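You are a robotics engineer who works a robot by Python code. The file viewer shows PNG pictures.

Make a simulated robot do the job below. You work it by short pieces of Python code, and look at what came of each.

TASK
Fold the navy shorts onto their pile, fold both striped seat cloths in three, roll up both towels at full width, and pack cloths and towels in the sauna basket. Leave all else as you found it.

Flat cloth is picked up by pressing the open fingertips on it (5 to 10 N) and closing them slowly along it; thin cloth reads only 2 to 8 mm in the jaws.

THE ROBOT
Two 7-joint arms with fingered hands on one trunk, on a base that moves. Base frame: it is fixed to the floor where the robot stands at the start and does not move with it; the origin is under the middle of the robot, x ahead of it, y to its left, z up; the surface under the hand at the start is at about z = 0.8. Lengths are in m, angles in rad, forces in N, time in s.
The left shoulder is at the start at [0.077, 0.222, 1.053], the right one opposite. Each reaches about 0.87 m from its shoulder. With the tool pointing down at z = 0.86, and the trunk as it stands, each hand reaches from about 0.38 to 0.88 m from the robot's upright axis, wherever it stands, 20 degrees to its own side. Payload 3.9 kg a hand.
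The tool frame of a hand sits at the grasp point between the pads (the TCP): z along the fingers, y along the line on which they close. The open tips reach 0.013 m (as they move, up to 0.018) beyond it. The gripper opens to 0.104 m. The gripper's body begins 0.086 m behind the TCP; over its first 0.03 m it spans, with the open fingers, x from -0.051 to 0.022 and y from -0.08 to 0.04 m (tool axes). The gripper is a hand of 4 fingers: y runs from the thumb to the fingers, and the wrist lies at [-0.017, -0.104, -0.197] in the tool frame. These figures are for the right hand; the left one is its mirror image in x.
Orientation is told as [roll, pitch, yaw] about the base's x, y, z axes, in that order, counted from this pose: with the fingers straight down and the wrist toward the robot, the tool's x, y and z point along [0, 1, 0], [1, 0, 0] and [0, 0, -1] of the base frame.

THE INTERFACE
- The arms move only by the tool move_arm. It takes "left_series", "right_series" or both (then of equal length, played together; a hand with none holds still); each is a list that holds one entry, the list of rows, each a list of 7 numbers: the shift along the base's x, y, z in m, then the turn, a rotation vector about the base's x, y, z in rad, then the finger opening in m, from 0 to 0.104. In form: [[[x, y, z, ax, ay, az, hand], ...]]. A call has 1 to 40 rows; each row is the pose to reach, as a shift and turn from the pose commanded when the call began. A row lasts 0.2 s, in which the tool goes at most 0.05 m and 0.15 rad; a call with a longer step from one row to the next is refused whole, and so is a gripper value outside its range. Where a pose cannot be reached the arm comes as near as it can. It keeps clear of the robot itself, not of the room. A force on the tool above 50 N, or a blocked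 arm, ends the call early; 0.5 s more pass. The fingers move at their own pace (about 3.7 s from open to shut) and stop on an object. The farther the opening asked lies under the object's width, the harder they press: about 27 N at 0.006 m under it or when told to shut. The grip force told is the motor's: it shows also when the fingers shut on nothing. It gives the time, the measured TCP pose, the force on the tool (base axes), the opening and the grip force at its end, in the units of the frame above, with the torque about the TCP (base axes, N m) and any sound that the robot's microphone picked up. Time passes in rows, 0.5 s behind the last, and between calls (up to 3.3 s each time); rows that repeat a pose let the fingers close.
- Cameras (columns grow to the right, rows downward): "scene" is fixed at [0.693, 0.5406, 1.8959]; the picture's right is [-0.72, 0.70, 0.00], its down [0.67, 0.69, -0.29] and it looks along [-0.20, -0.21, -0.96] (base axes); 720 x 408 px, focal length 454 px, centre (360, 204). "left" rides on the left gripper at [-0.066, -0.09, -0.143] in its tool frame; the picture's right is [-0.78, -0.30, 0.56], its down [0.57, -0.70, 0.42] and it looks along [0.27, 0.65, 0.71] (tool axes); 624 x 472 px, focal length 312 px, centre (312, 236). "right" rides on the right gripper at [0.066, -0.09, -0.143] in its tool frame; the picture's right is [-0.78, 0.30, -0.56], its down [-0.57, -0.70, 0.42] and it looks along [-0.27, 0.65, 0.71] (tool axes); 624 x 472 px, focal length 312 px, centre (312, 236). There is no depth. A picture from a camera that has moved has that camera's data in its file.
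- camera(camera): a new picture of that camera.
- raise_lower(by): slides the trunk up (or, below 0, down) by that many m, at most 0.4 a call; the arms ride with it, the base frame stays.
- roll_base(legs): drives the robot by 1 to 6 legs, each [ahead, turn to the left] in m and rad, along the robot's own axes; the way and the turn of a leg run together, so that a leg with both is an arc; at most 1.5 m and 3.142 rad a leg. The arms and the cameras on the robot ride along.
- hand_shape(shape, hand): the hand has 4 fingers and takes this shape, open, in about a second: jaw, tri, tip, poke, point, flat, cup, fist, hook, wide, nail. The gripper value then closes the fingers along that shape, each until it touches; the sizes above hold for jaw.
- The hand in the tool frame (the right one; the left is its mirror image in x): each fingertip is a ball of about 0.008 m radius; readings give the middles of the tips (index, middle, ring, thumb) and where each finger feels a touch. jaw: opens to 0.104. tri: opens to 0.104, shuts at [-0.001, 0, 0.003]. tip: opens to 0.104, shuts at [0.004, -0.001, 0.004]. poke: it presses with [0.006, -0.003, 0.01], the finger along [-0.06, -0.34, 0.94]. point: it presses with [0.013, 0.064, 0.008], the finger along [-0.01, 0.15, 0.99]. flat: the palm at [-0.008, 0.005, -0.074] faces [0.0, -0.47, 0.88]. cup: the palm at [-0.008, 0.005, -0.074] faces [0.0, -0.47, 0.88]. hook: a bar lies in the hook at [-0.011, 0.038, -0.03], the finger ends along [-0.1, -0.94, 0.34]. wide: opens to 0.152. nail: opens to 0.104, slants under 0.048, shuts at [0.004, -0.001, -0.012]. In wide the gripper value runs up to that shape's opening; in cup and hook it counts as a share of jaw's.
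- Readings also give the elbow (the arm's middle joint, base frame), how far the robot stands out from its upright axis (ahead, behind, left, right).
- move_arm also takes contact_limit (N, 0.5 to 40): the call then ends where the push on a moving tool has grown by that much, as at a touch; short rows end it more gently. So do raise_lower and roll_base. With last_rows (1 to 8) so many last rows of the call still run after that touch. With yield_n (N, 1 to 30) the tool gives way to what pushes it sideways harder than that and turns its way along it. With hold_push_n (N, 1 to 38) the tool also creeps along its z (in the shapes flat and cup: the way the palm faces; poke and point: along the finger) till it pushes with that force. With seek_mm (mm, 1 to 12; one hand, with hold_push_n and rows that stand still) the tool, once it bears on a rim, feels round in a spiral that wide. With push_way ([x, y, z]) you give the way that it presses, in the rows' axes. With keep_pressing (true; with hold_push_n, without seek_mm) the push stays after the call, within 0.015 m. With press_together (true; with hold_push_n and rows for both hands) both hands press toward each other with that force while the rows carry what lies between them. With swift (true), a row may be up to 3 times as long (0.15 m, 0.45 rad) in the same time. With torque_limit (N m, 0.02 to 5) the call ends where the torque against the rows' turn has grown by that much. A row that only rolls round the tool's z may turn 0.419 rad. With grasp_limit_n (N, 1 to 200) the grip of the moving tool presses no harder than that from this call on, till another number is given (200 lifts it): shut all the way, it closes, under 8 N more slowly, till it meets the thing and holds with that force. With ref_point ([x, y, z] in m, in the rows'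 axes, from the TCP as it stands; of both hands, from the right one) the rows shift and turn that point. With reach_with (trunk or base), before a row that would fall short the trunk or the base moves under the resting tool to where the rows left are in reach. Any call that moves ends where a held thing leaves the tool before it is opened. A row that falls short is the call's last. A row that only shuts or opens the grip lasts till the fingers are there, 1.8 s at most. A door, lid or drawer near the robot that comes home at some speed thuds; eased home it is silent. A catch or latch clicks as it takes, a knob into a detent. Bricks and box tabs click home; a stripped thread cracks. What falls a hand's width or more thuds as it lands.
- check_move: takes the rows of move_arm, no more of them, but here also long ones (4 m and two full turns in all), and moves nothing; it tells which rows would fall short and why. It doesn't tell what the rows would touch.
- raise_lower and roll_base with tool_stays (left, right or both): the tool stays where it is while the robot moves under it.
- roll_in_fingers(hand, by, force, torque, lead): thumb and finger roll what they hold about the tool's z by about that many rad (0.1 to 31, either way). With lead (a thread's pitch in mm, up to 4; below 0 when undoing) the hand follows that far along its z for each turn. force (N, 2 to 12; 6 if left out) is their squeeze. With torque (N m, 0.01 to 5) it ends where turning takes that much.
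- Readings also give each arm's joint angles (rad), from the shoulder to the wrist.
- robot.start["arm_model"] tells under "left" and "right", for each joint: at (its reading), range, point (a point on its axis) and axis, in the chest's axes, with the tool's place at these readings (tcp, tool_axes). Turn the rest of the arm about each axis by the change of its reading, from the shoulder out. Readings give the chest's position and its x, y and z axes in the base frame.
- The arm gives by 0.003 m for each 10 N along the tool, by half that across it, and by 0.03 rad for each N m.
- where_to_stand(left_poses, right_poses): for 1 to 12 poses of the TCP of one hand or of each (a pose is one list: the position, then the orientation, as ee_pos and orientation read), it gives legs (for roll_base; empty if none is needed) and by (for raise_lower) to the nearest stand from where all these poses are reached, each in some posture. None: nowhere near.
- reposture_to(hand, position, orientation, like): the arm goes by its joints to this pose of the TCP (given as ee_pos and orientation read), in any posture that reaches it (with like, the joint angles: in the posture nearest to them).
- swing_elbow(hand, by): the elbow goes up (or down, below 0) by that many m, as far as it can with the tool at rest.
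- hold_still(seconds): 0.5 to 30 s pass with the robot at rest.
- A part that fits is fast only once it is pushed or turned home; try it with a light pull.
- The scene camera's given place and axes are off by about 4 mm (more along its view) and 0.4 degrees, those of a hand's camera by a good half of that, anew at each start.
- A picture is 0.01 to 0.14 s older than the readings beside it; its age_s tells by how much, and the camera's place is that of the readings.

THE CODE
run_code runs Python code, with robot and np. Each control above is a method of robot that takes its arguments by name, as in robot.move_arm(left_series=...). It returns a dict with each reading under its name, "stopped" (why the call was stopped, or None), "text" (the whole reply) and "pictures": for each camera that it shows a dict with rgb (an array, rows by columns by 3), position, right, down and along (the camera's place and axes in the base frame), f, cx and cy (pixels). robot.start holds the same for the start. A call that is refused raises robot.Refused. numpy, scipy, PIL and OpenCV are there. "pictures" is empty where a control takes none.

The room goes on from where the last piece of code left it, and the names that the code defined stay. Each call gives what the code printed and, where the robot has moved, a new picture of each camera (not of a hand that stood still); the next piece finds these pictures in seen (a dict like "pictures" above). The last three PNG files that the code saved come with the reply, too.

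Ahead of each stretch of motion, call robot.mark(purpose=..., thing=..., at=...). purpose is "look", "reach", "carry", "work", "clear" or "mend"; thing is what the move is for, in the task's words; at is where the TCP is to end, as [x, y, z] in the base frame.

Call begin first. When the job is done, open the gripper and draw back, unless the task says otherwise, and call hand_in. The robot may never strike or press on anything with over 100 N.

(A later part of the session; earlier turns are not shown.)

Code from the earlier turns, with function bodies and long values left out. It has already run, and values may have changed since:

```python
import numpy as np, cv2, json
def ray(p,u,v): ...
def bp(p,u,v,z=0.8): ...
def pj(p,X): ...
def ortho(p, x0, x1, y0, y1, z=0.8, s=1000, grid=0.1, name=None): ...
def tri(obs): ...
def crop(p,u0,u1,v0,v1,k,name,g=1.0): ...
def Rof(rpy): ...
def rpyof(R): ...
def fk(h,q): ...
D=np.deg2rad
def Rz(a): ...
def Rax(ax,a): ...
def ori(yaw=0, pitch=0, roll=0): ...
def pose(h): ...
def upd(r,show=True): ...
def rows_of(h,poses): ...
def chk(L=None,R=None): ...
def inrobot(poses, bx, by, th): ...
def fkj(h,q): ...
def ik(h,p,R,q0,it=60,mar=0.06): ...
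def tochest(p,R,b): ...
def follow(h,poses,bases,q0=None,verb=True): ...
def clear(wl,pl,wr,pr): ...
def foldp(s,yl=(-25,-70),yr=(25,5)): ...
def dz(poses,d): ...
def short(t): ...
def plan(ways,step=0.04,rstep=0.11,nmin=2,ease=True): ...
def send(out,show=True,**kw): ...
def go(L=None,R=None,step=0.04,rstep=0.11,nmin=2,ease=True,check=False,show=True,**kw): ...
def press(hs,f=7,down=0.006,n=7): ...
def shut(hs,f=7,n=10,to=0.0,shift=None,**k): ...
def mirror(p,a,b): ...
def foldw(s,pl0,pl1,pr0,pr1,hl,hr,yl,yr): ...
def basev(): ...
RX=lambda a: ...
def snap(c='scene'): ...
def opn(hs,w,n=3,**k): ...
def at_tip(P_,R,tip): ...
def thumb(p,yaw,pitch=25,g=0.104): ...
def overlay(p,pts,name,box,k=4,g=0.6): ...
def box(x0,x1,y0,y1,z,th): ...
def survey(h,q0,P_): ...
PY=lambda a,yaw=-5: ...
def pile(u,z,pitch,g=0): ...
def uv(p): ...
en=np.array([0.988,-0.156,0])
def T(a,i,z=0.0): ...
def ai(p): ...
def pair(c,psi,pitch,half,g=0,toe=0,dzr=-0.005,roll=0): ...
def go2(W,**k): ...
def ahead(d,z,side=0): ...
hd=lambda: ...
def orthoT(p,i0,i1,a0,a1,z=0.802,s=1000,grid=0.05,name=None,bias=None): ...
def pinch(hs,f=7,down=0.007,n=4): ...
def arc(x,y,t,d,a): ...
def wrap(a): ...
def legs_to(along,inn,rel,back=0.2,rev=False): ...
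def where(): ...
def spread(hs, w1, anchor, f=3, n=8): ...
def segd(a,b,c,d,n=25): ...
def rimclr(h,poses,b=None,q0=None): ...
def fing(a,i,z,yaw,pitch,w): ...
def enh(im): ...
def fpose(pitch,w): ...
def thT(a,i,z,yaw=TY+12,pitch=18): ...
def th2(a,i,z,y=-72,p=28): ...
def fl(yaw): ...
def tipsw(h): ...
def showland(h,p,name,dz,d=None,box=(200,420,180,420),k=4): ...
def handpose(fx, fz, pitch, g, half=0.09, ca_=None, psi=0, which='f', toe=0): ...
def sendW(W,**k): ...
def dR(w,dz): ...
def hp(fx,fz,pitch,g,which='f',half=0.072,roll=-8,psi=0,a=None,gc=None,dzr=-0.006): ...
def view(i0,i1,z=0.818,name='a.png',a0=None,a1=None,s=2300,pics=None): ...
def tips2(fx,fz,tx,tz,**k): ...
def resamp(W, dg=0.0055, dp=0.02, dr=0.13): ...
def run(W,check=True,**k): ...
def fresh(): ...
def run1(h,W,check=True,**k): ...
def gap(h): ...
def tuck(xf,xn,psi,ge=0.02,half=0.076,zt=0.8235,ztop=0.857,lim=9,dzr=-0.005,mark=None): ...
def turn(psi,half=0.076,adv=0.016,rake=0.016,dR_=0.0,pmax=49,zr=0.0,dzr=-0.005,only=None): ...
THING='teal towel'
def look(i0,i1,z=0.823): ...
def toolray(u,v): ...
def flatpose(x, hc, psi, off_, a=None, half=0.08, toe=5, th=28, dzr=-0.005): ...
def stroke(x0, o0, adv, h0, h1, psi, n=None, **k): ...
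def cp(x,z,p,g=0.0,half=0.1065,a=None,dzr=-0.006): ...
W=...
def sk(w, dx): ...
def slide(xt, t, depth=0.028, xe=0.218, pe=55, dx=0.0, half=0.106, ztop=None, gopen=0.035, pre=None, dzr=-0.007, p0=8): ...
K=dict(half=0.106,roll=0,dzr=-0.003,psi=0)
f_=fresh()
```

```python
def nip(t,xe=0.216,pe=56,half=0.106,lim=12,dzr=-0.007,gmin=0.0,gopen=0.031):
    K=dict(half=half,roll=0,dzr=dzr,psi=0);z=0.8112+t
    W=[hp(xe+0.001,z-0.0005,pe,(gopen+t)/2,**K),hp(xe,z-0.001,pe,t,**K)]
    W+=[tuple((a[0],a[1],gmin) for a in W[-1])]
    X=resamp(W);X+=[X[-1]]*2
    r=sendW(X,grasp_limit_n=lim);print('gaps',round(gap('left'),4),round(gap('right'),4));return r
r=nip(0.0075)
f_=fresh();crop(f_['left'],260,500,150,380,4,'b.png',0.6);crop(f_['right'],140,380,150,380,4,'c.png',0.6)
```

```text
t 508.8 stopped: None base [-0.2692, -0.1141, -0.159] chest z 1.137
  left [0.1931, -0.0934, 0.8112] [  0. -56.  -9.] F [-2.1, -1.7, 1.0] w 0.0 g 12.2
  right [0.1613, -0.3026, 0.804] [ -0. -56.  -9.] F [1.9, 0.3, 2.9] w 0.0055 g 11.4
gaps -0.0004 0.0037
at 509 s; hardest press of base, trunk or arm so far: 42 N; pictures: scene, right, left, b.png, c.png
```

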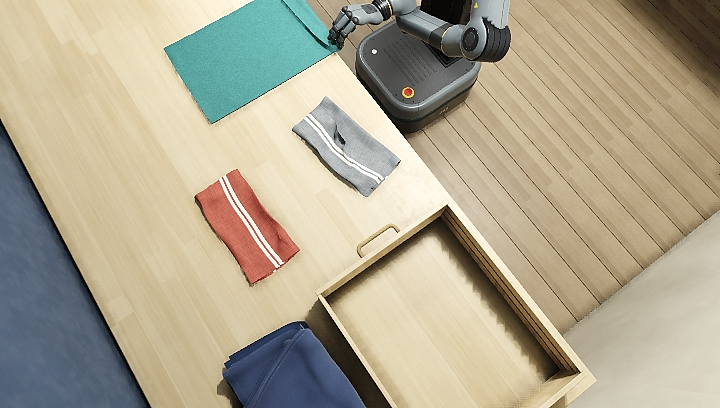

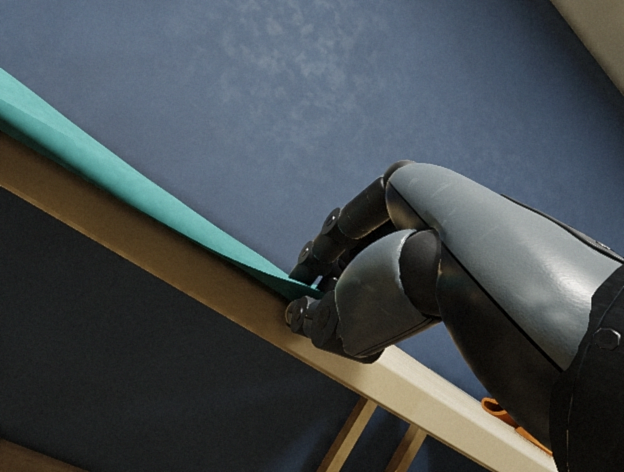

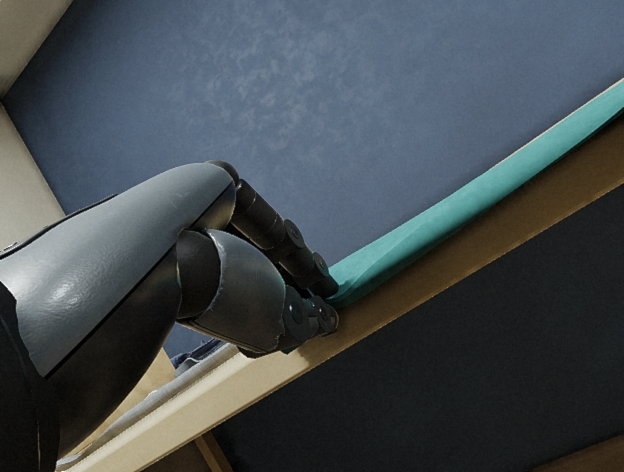

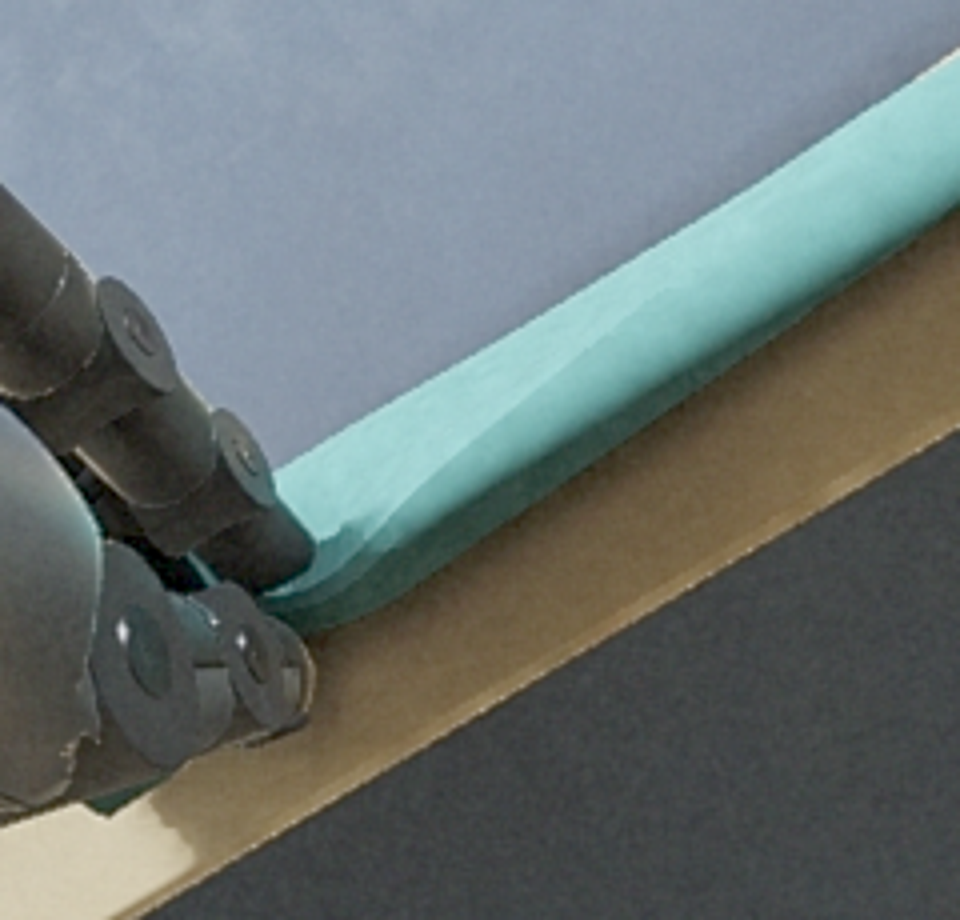

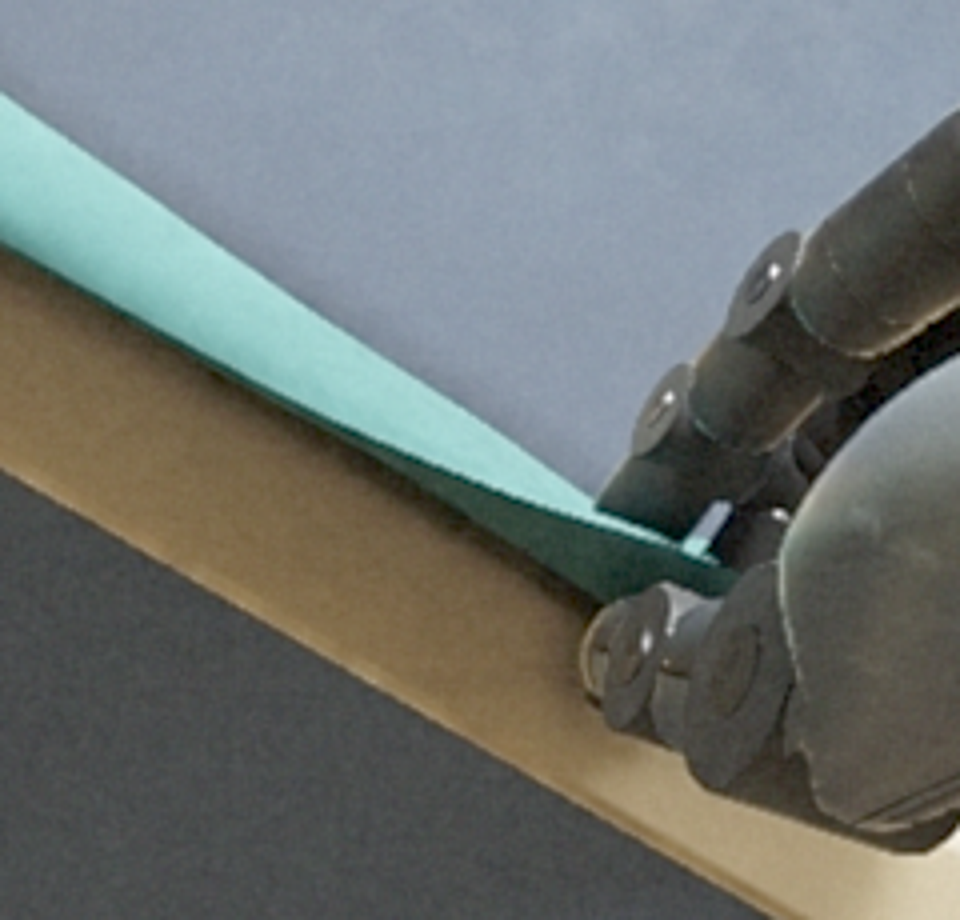

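```python
def flip(x0,xg,zt,ze,half=0.1065,g=0.0,pe=-42,p0=50,dzr=-0.006):
    # draw back to x0 (as laid flat), over the top at height zt, down at xg/ze
    L=xg-x0;c=lambda x,z,p:cp(x,z,p,g=g,half=half,dzr=dzr)
    W=[c(x0+0.012,ze-0.003,p0),c(x0+0.14*L,ze+0.45*(zt-ze),30),c(x0+0.40*L,zt,4),c(x0+0.69*L,zt-0.25*(zt-ze),-21),c(xg,ze,pe)]
    robot.mark(purpose='work',thing=THING,at=W[-1][0][0].tolist())
    return run(W,dp=0.012,dr=0.125)
r=flip(0.181,0.268,0.855,0.830)
f_=fresh();orthoT(f_['scene'],0.14,0.66,-0.36,0.04,z=0.802,s=1600,grid=0.02,name='a.png');
view(0.18,0.33,z=0.818,pics=f_,name='b.png')
```

```text
t 512.3 stopped: None base [-0.2692, -0.1141, -0.159] chest z 1.1372
  left [0.2566, -0.103, 0.8288] [ 0. 42. -9.] F [-0.1, -0.6, 1.7] w 0.0 g 12.4
  right [0.222, -0.3128, 0.8223] [-0. 43. -9.] F [0.5, 1.8, 0.7] w 0.0046 g 11.7
at 512 s; hardest press of base, trunk or arm so far: 42 N; pictures: scene, right, left, a.png, b.png
```

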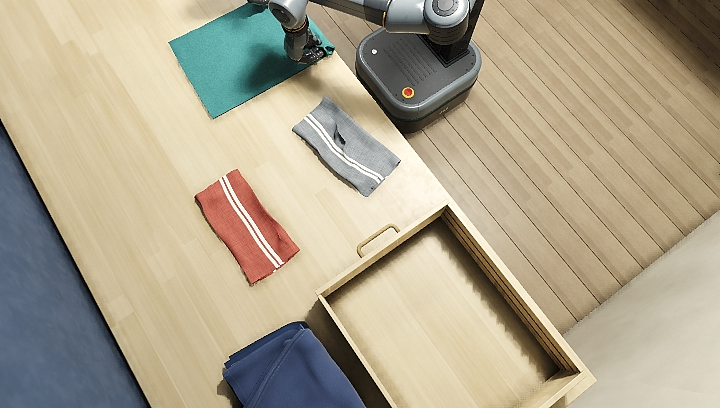

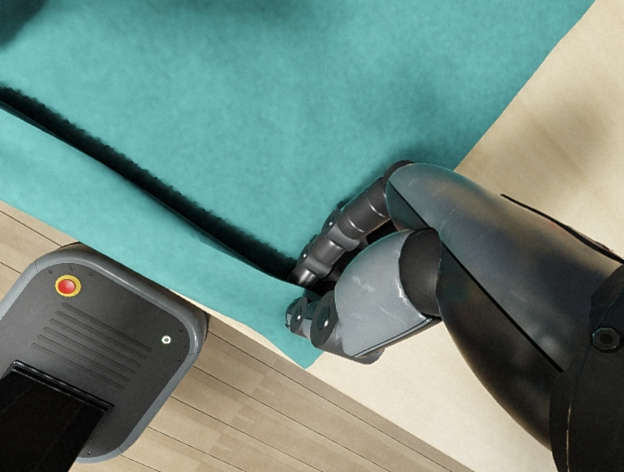

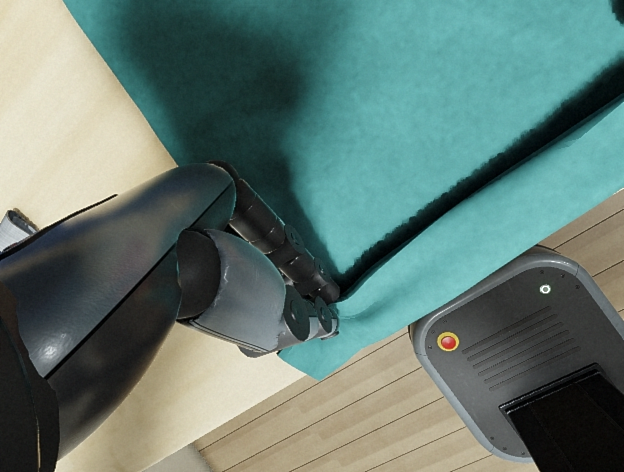

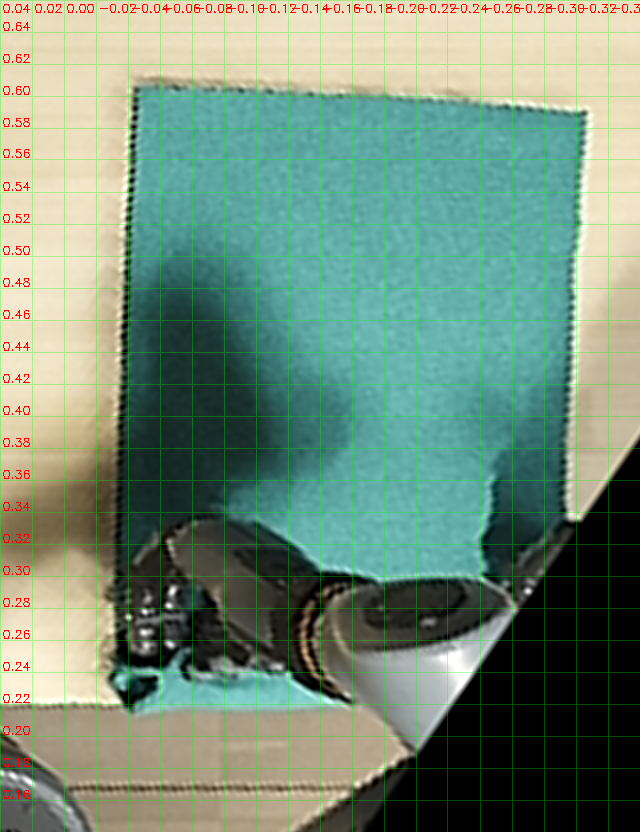

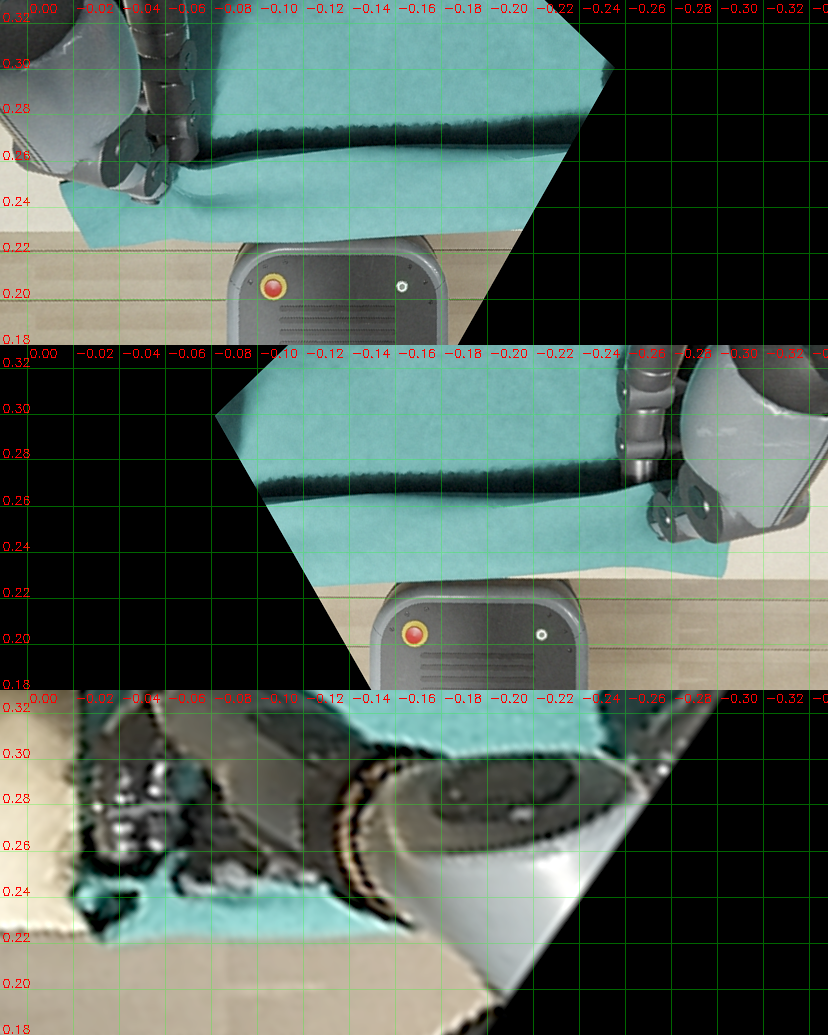

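```python
def release(xg,ze,zt,half=0.1055,g=0.0,pe=-42,gopen=0.035,xend=None):
    K=dict(half=half,roll=0,dzr=-0.0065,psi=0);d=max(gap('left'),gap('right'),0.0)+0.017
    tx=xg-d/2*np.cos(D(pe))+0.002;tz=ze+d/2*np.sin(D(-pe))-0.001;fx=xg+d/2*np.cos(D(pe))-0.003
    xend=xend or xg-0.003
    W=[cp(xg,ze,pe,g=g,half=half+0.0005),tips2(fx+0.012,0.8205,tx,tz,**K),tips2(fx+0.026,0.8215,tx,tz+0.003,**K),
       tips2(fx+0.027,zt-0.010,tx-0.004,zt+0.006,**K),hp(xend,zt,-4,gopen,**K)]
    robot.mark(purpose='work',thing=THING,at=W[-1][0][0].tolist())
    return run(W,dp=0.012,dr=0.125)
r=release(0.273,0.829,0.853)
f_=fresh();view(0.18,0.33,z=0.814,pics=f_,name='b.png')
```

```text
t 514.9 stopped: None base [-0.2692, -0.1141, -0.159] chest z 1.1373
  left [0.2317, -0.0995, 0.8595] [-0.  4. -9.] F [0.0, -0.3, 0.1] w 0.033 g 0.1
  right [0.1982, -0.3088, 0.8531] [ 0.  4. -9.] F [0.5, 0.1, -0.6] w 0.0359 g 0.1
at 515 s; hardest press of base, trunk or arm so far: 42 N; pictures: scene, right, left, b.png
```

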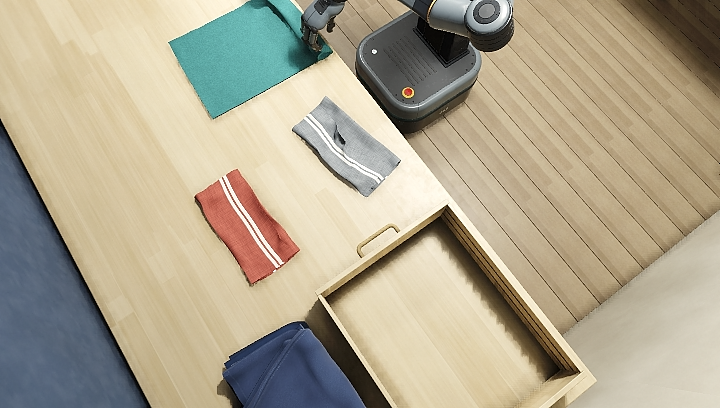

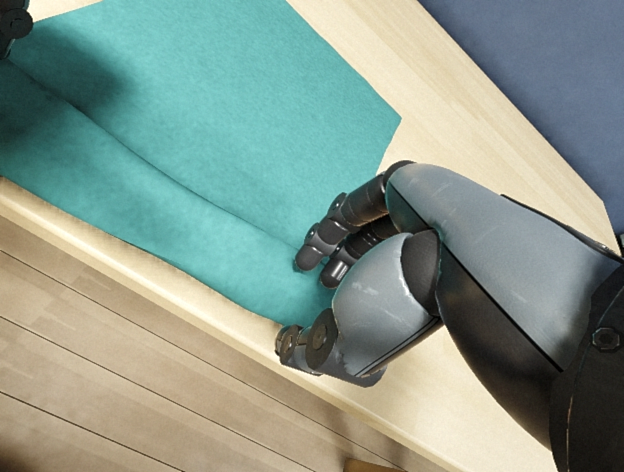

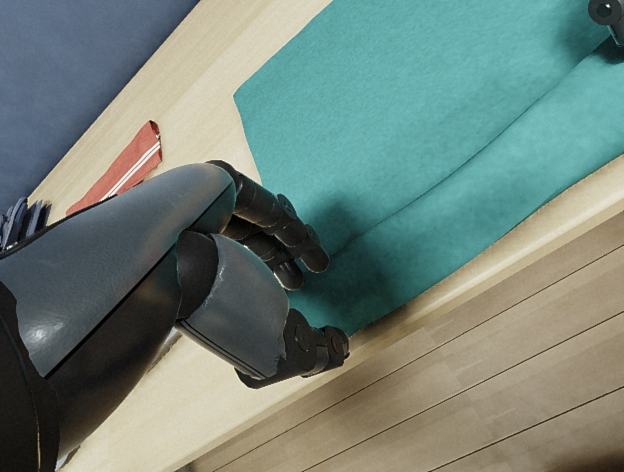

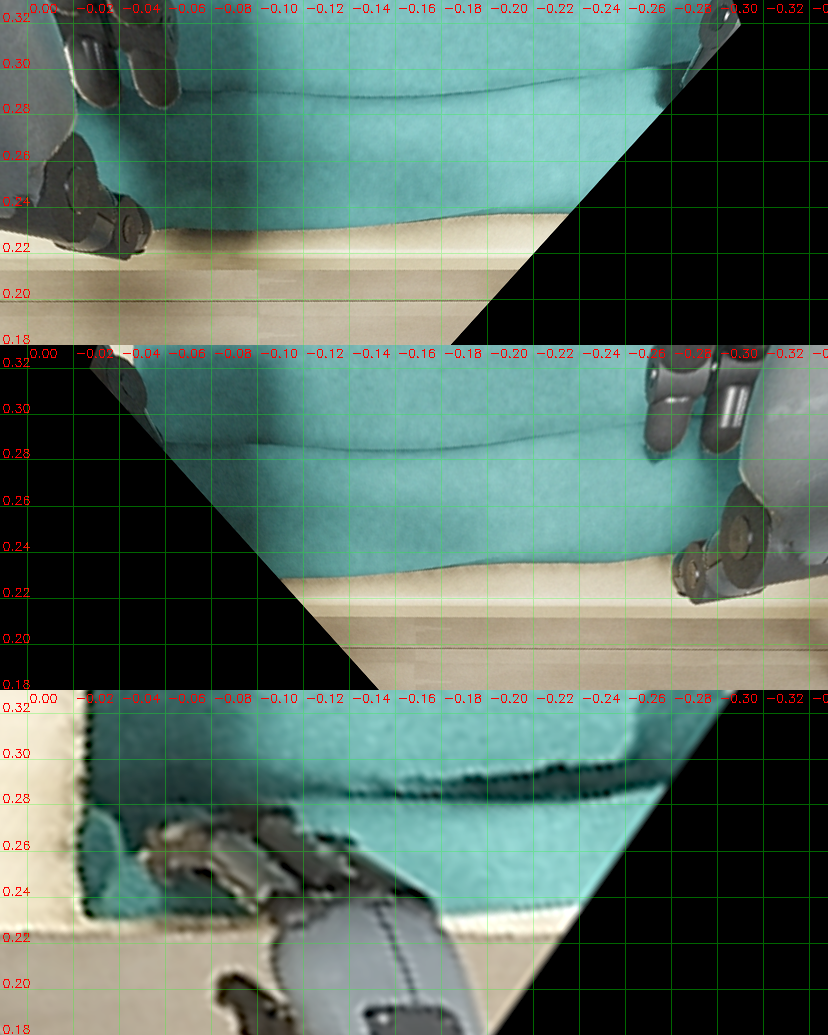

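```python
r=slide(0.234,0.011,depth=0.030,dx=-0.007,ztop=0.85,xe=0.2185,pe=57)
f_=fresh();orthoT(f_['scene'],0.14,0.34,-0.32,0.04,z=0.812,s=2400,grid=0.02,name='a.png');
if r and not r['stopped']:
    r=nip(0.011,xe=0.2165,pe=58)
f_=fresh();crop(f_['left'],260,500,150,380,3,'b.png',0.6);crop(f_['right'],140,380,150,380,3,'c.png',0.6)
```

```text
t 517.5 stopped: None base [-0.2692, -0.1141, -0.159] chest z 1.1371
  left [0.1901, -0.0927, 0.8035] [ -0. -57.  -9.] F [0.1, -1.6, -0.4] w 0.0311 g 0.0
  right [0.158, -0.3018, 0.7977] [  0. -57.  -9.] F [1.1, 0.6, 1.5] w 0.0317 g 0.2
t 519.9 stopped: None base [-0.2692, -0.1141, -0.159] chest z 1.137
  left [0.1937, -0.0932, 0.8128] [  0. -58.  -9.] F [-0.6, -2.5, 1.0] w 0.0107 g 12.4
  right [0.1605, -0.303, 0.8049] [  0. -58.  -9.] F [1.3, 0.9, 1.9] w 0.0132 g 12.6
gaps 0.0052 0.0069
at 520 s; hardest press of base, trunk or arm so far: 42 N; pictures: scene, right, left, a.png, b.png, c.png
```

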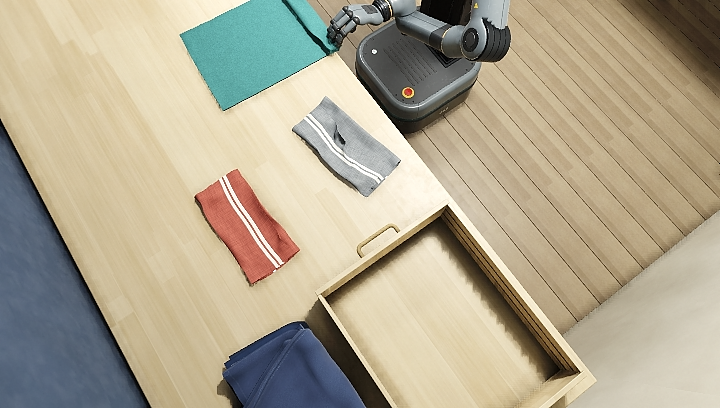

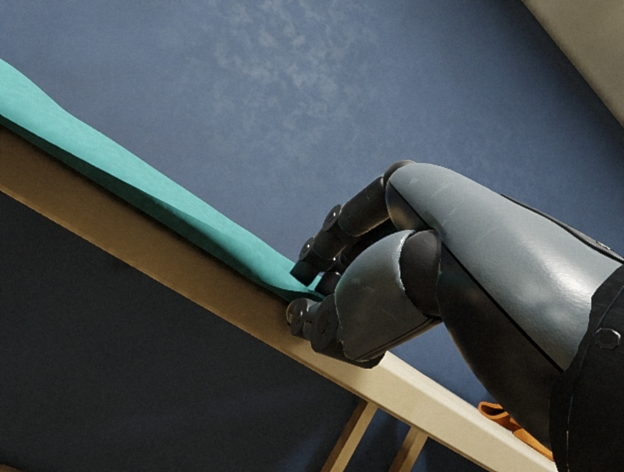

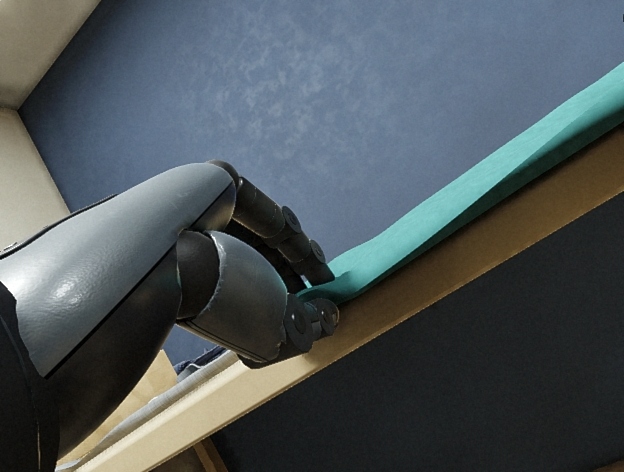

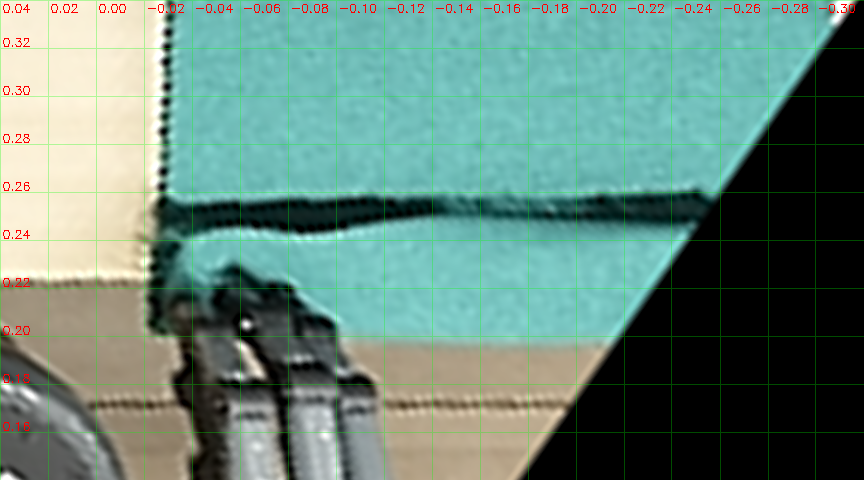

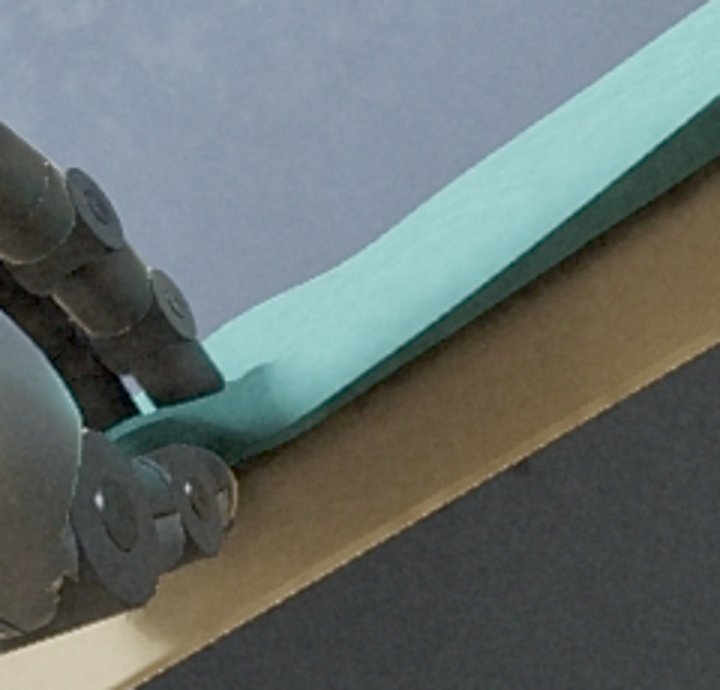

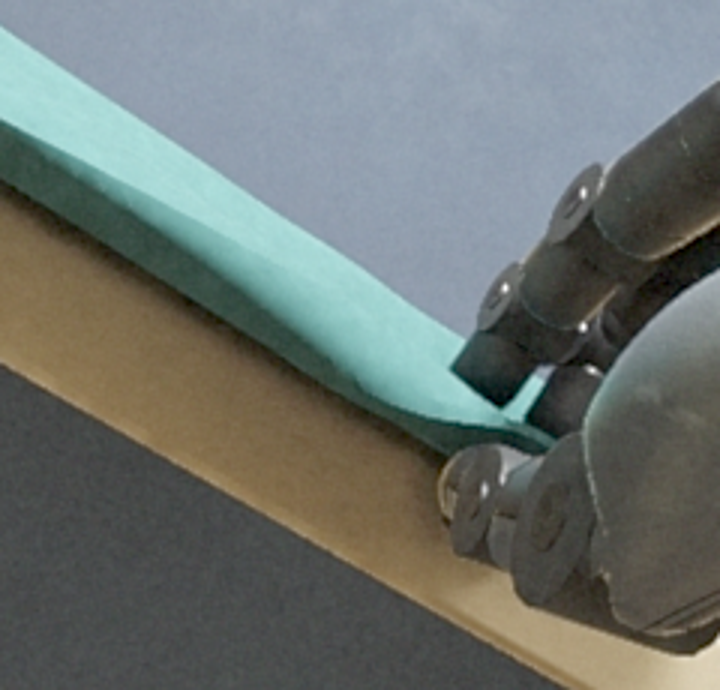

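```python
def flip(x0,xg,zt,ze,half=0.1065,g=0.0,pe=-42,p0=50,dzr=-0.006,d0=0.0,dg=0.0,rel=None):
    L=xg-x0;c=lambda x,z,p,k:sk(cp(x,z,p,g=g,half=half,dzr=dzr),d0+(dg-d0)*k)
    W=[c(x0+0.012,ze-0.003,p0,0),c(x0+0.14*L,ze+0.45*(zt-ze),30,0.1),c(x0+0.40*L,zt,4,0.4),c(x0+0.69*L,zt-0.25*(zt-ze),-21,0.7),c(xg,ze,pe,1)]
    if rel:
        zr,gopen=rel
        K=dict(half=half-0.001,roll=0,dzr=-0.0065,psi=0);d=max(gap('left'),gap('right'),0.0)+0.017
        tx=xg-d/2*np.cos(D(pe))+0.001;tz=ze+d/2*np.sin(D(-pe))-0.001;fx=xg+d/2*np.cos(D(pe))-0.003
        W+=[sk(w,dg) for w in[tips2(fx+0.012,0.8205,tx,tz+0.001,**K),tips2(fx+0.028,0.8215,tx,tz+0.006,**K),
           tips2(fx+0.030,zr-0.010,tx-0.004,zr+0.006,**K),hp(xg+0.002,zr,-4,gopen,**K)]]
    robot.mark(purpose='work',thing=THING,at=W[-1][0][0].tolist())
    return run(W,dp=0.012,dr=0.125)
r=flip(0.180,0.273,0.857,0.831,d0=-0.006,dg=0.004,rel=(0.860,0.038))
def look2():
    f_=fresh();orthoT(f_['scene'],0.14,0.62,-0.38,0.04,z=0.802,s=1600,grid=0.02,name='a.png');view(0.18,0.34,z=0.816,pics=f_,name='b.png');return f_
f_=look2()
```

```text
t 525.6 stopped: None base [-0.2692, -0.1141, -0.159] chest z 1.1378
  left [0.2383, -0.101, 0.8652] [ 0.  4. -9.] F [-0.3, -0.3, 0.6] w 0.0363 g 0.0
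  right [0.2001, -0.3083, 0.8591] [-0.  4. -9.] F [0.7, -0.1, -0.1] w 0.0372 g 0.0
at 526 s; hardest press of base, trunk or arm so far: 42 N; pictures: scene, right, left, a.png, b.png
```

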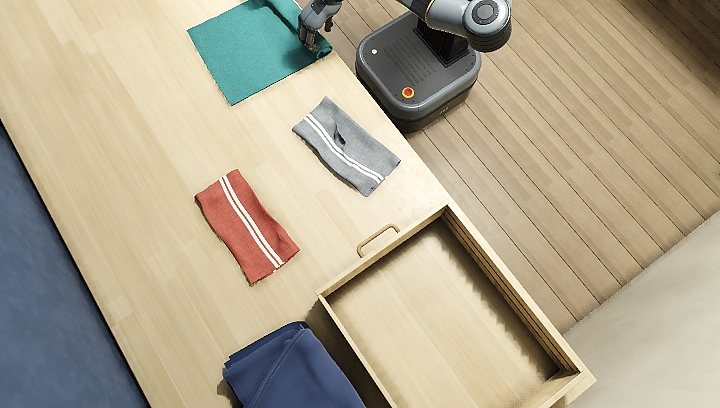

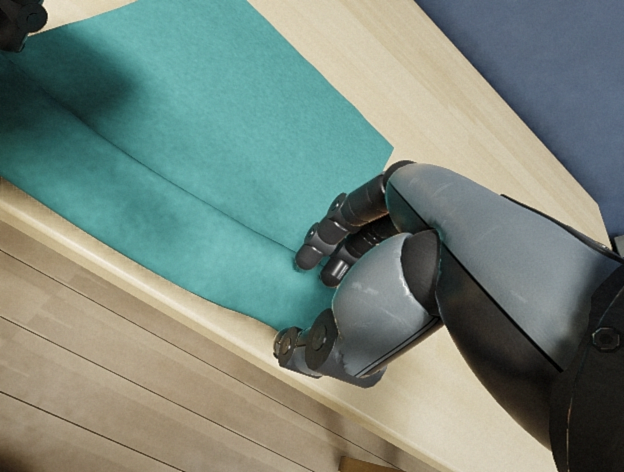

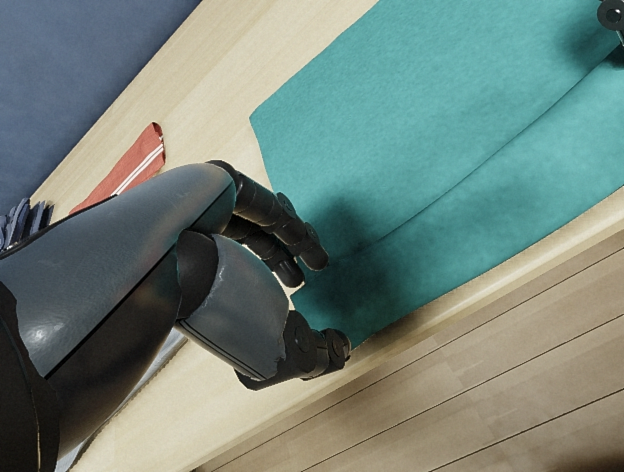

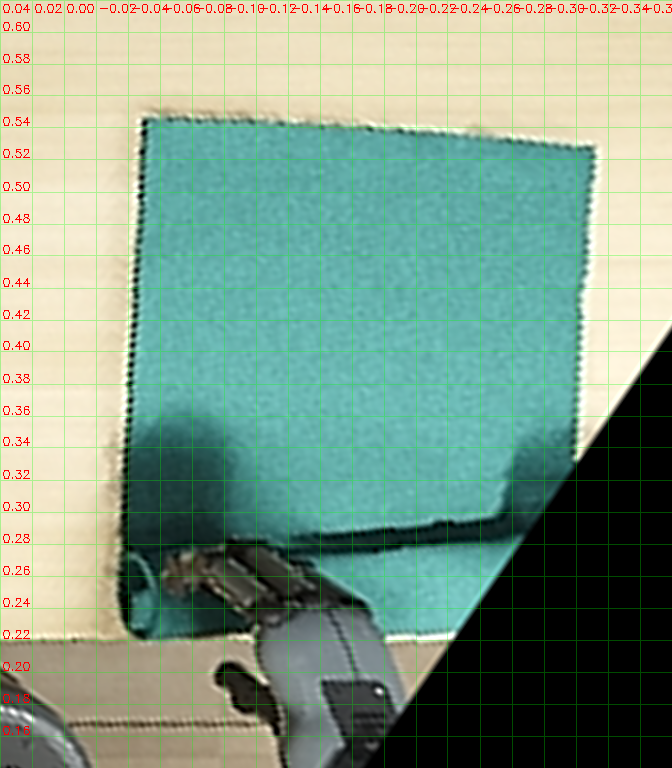

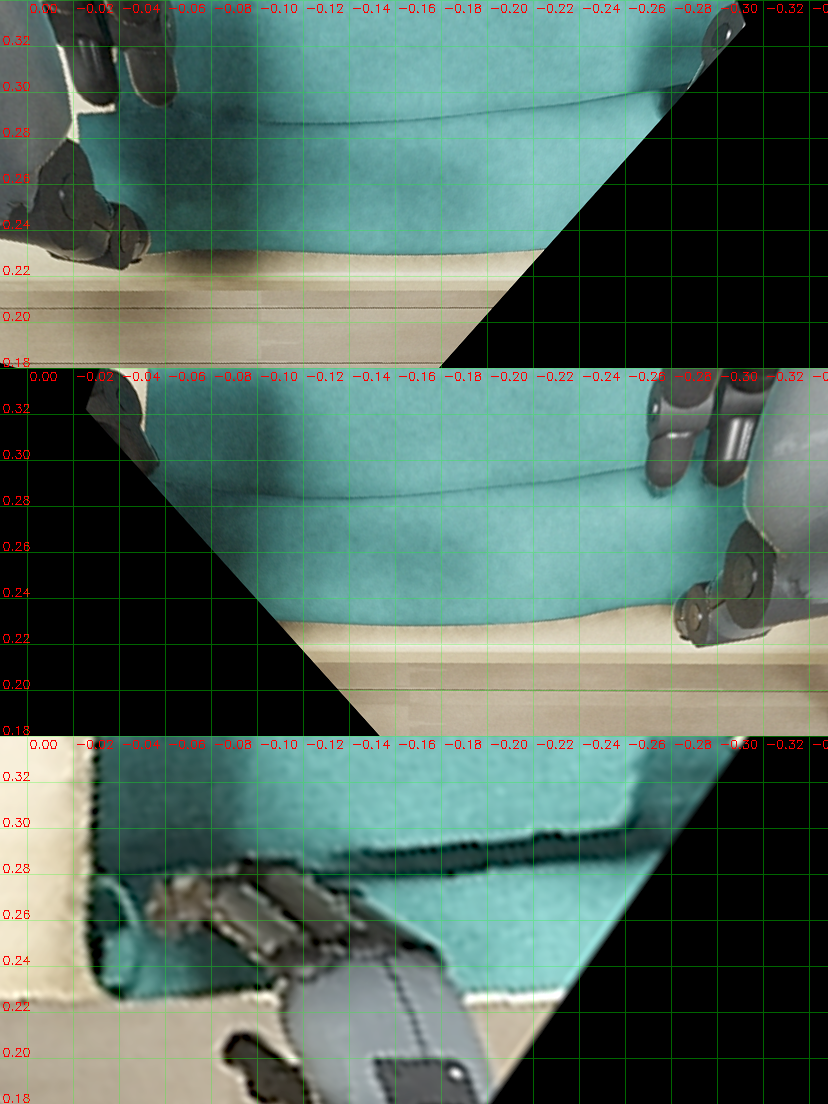

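```python
CA=-0.169
r=slide(0.232,0.0148,depth=0.0295,dx=-0.004,ztop=0.857,xe=0.219,pe=60,gopen=0.038)
f_=fresh();orthoT(f_['scene'],0.14,0.34,-0.32,0.04,z=0.814,s=2400,grid=0.02,name='a.png');
if r and not r['stopped']:
    r=nip(0.0148,xe=0.2175,pe=61,gopen=0.034,gmin=0.003)
f_=fresh();crop(f_['left'],260,500,150,380,3,'b.png',0.6);crop(f_['right'],140,380,150,380,3,'c.png',0.6)
```

```text
t 528.4 stopped: None base [-0.2692, -0.1141, -0.159] chest z 1.1366
  left [0.1906, -0.0941, 0.8056] [ -0. -60.  -9.] F [0.3, -1.8, -0.4] w 0.0332 g 0.0
  right [0.1583, -0.3034, 0.7986] [  1. -60. -10.] F [0.8, -0.2, -0.1] w 0.0338 g 0.1
t 531.0 stopped: None base [-0.2692, -0.1141, -0.159] chest z 1.1365
  left [0.1945, -0.0944, 0.8145] [  0. -61.  -9.] F [0.4, -2.0, 1.1] w 0.0115 g 11.2
  right [0.1606, -0.3039, 0.8062] [  0. -61.  -9.] F [0.7, 0.3, 1.1] w 0.0084 g 11.9
gaps 0.0067 0.001
at 531 s; hardest press of base, trunk or arm so far: 42 N; pictures: scene, right, left, a.png, b.png, c.png
```

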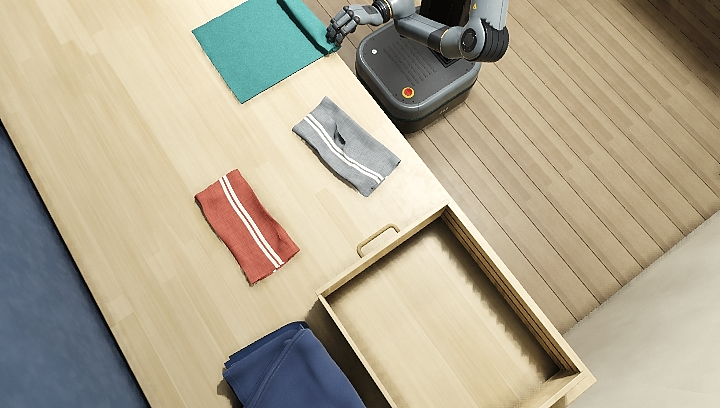

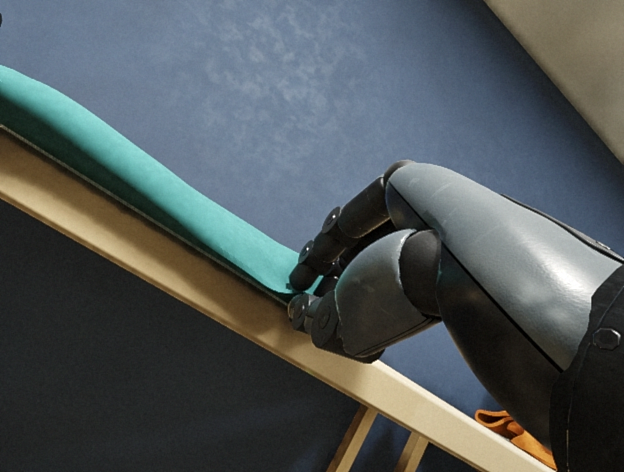

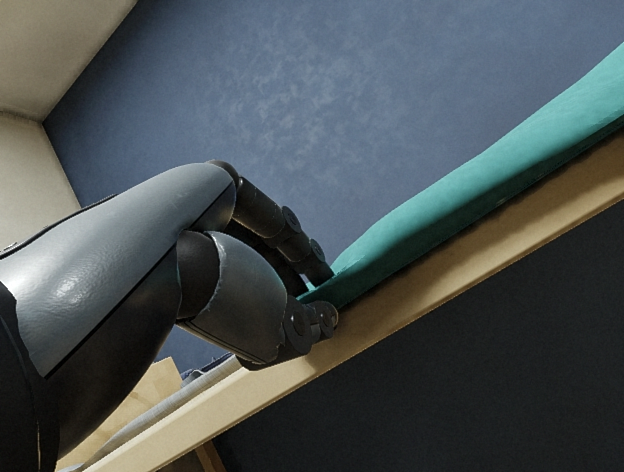

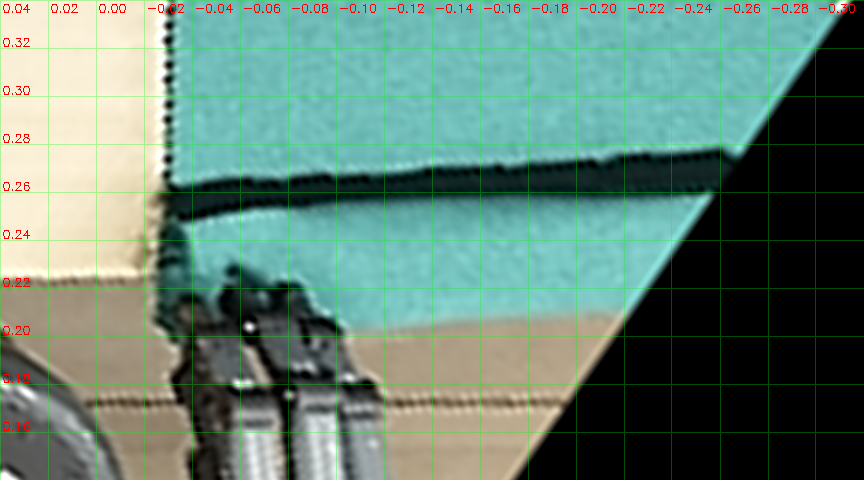

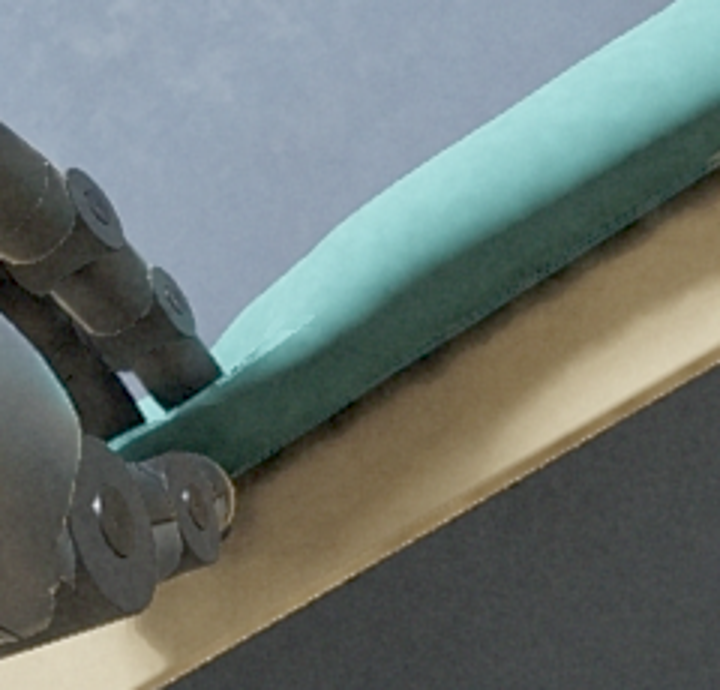

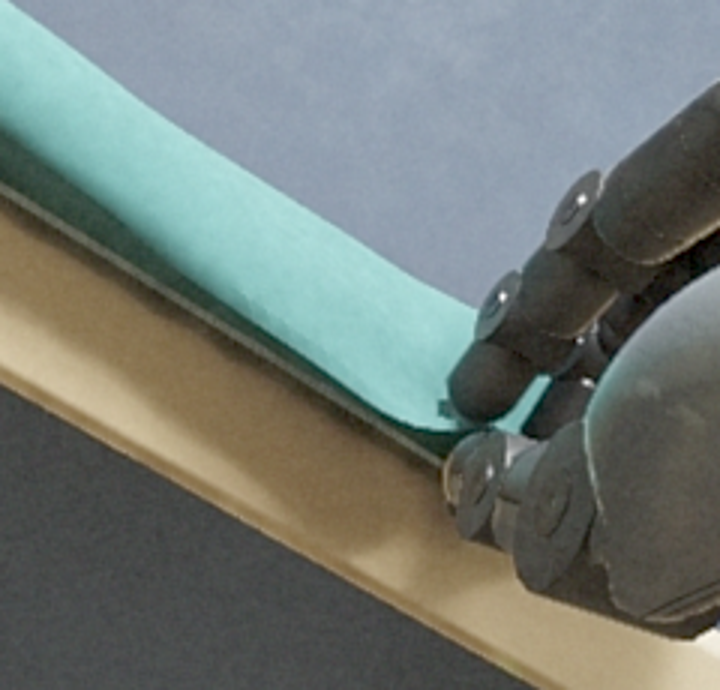

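```python
CA=-0.171
r=flip(0.177,0.277,0.862,0.833,d0=-0.002,dg=0.004,rel=(0.868,0.042))
f_=look2()
```

```text
t 537.0 stopped: None base [-0.2692, -0.1141, -0.159] chest z 1.1367
  left [0.239, -0.1037, 0.8729] [-0.  4. -9.] F [-0.3, 0.1, 0.4] w 0.042 g 0.2
  right [0.2028, -0.3125, 0.8669] [-0.  4. -9.] F [0.5, 0.5, -0.4] w 0.0403 g 0.0
at 537 s; hardest press of base, trunk or arm so far: 42 N; pictures: scene, right, left, a.png, b.png
```

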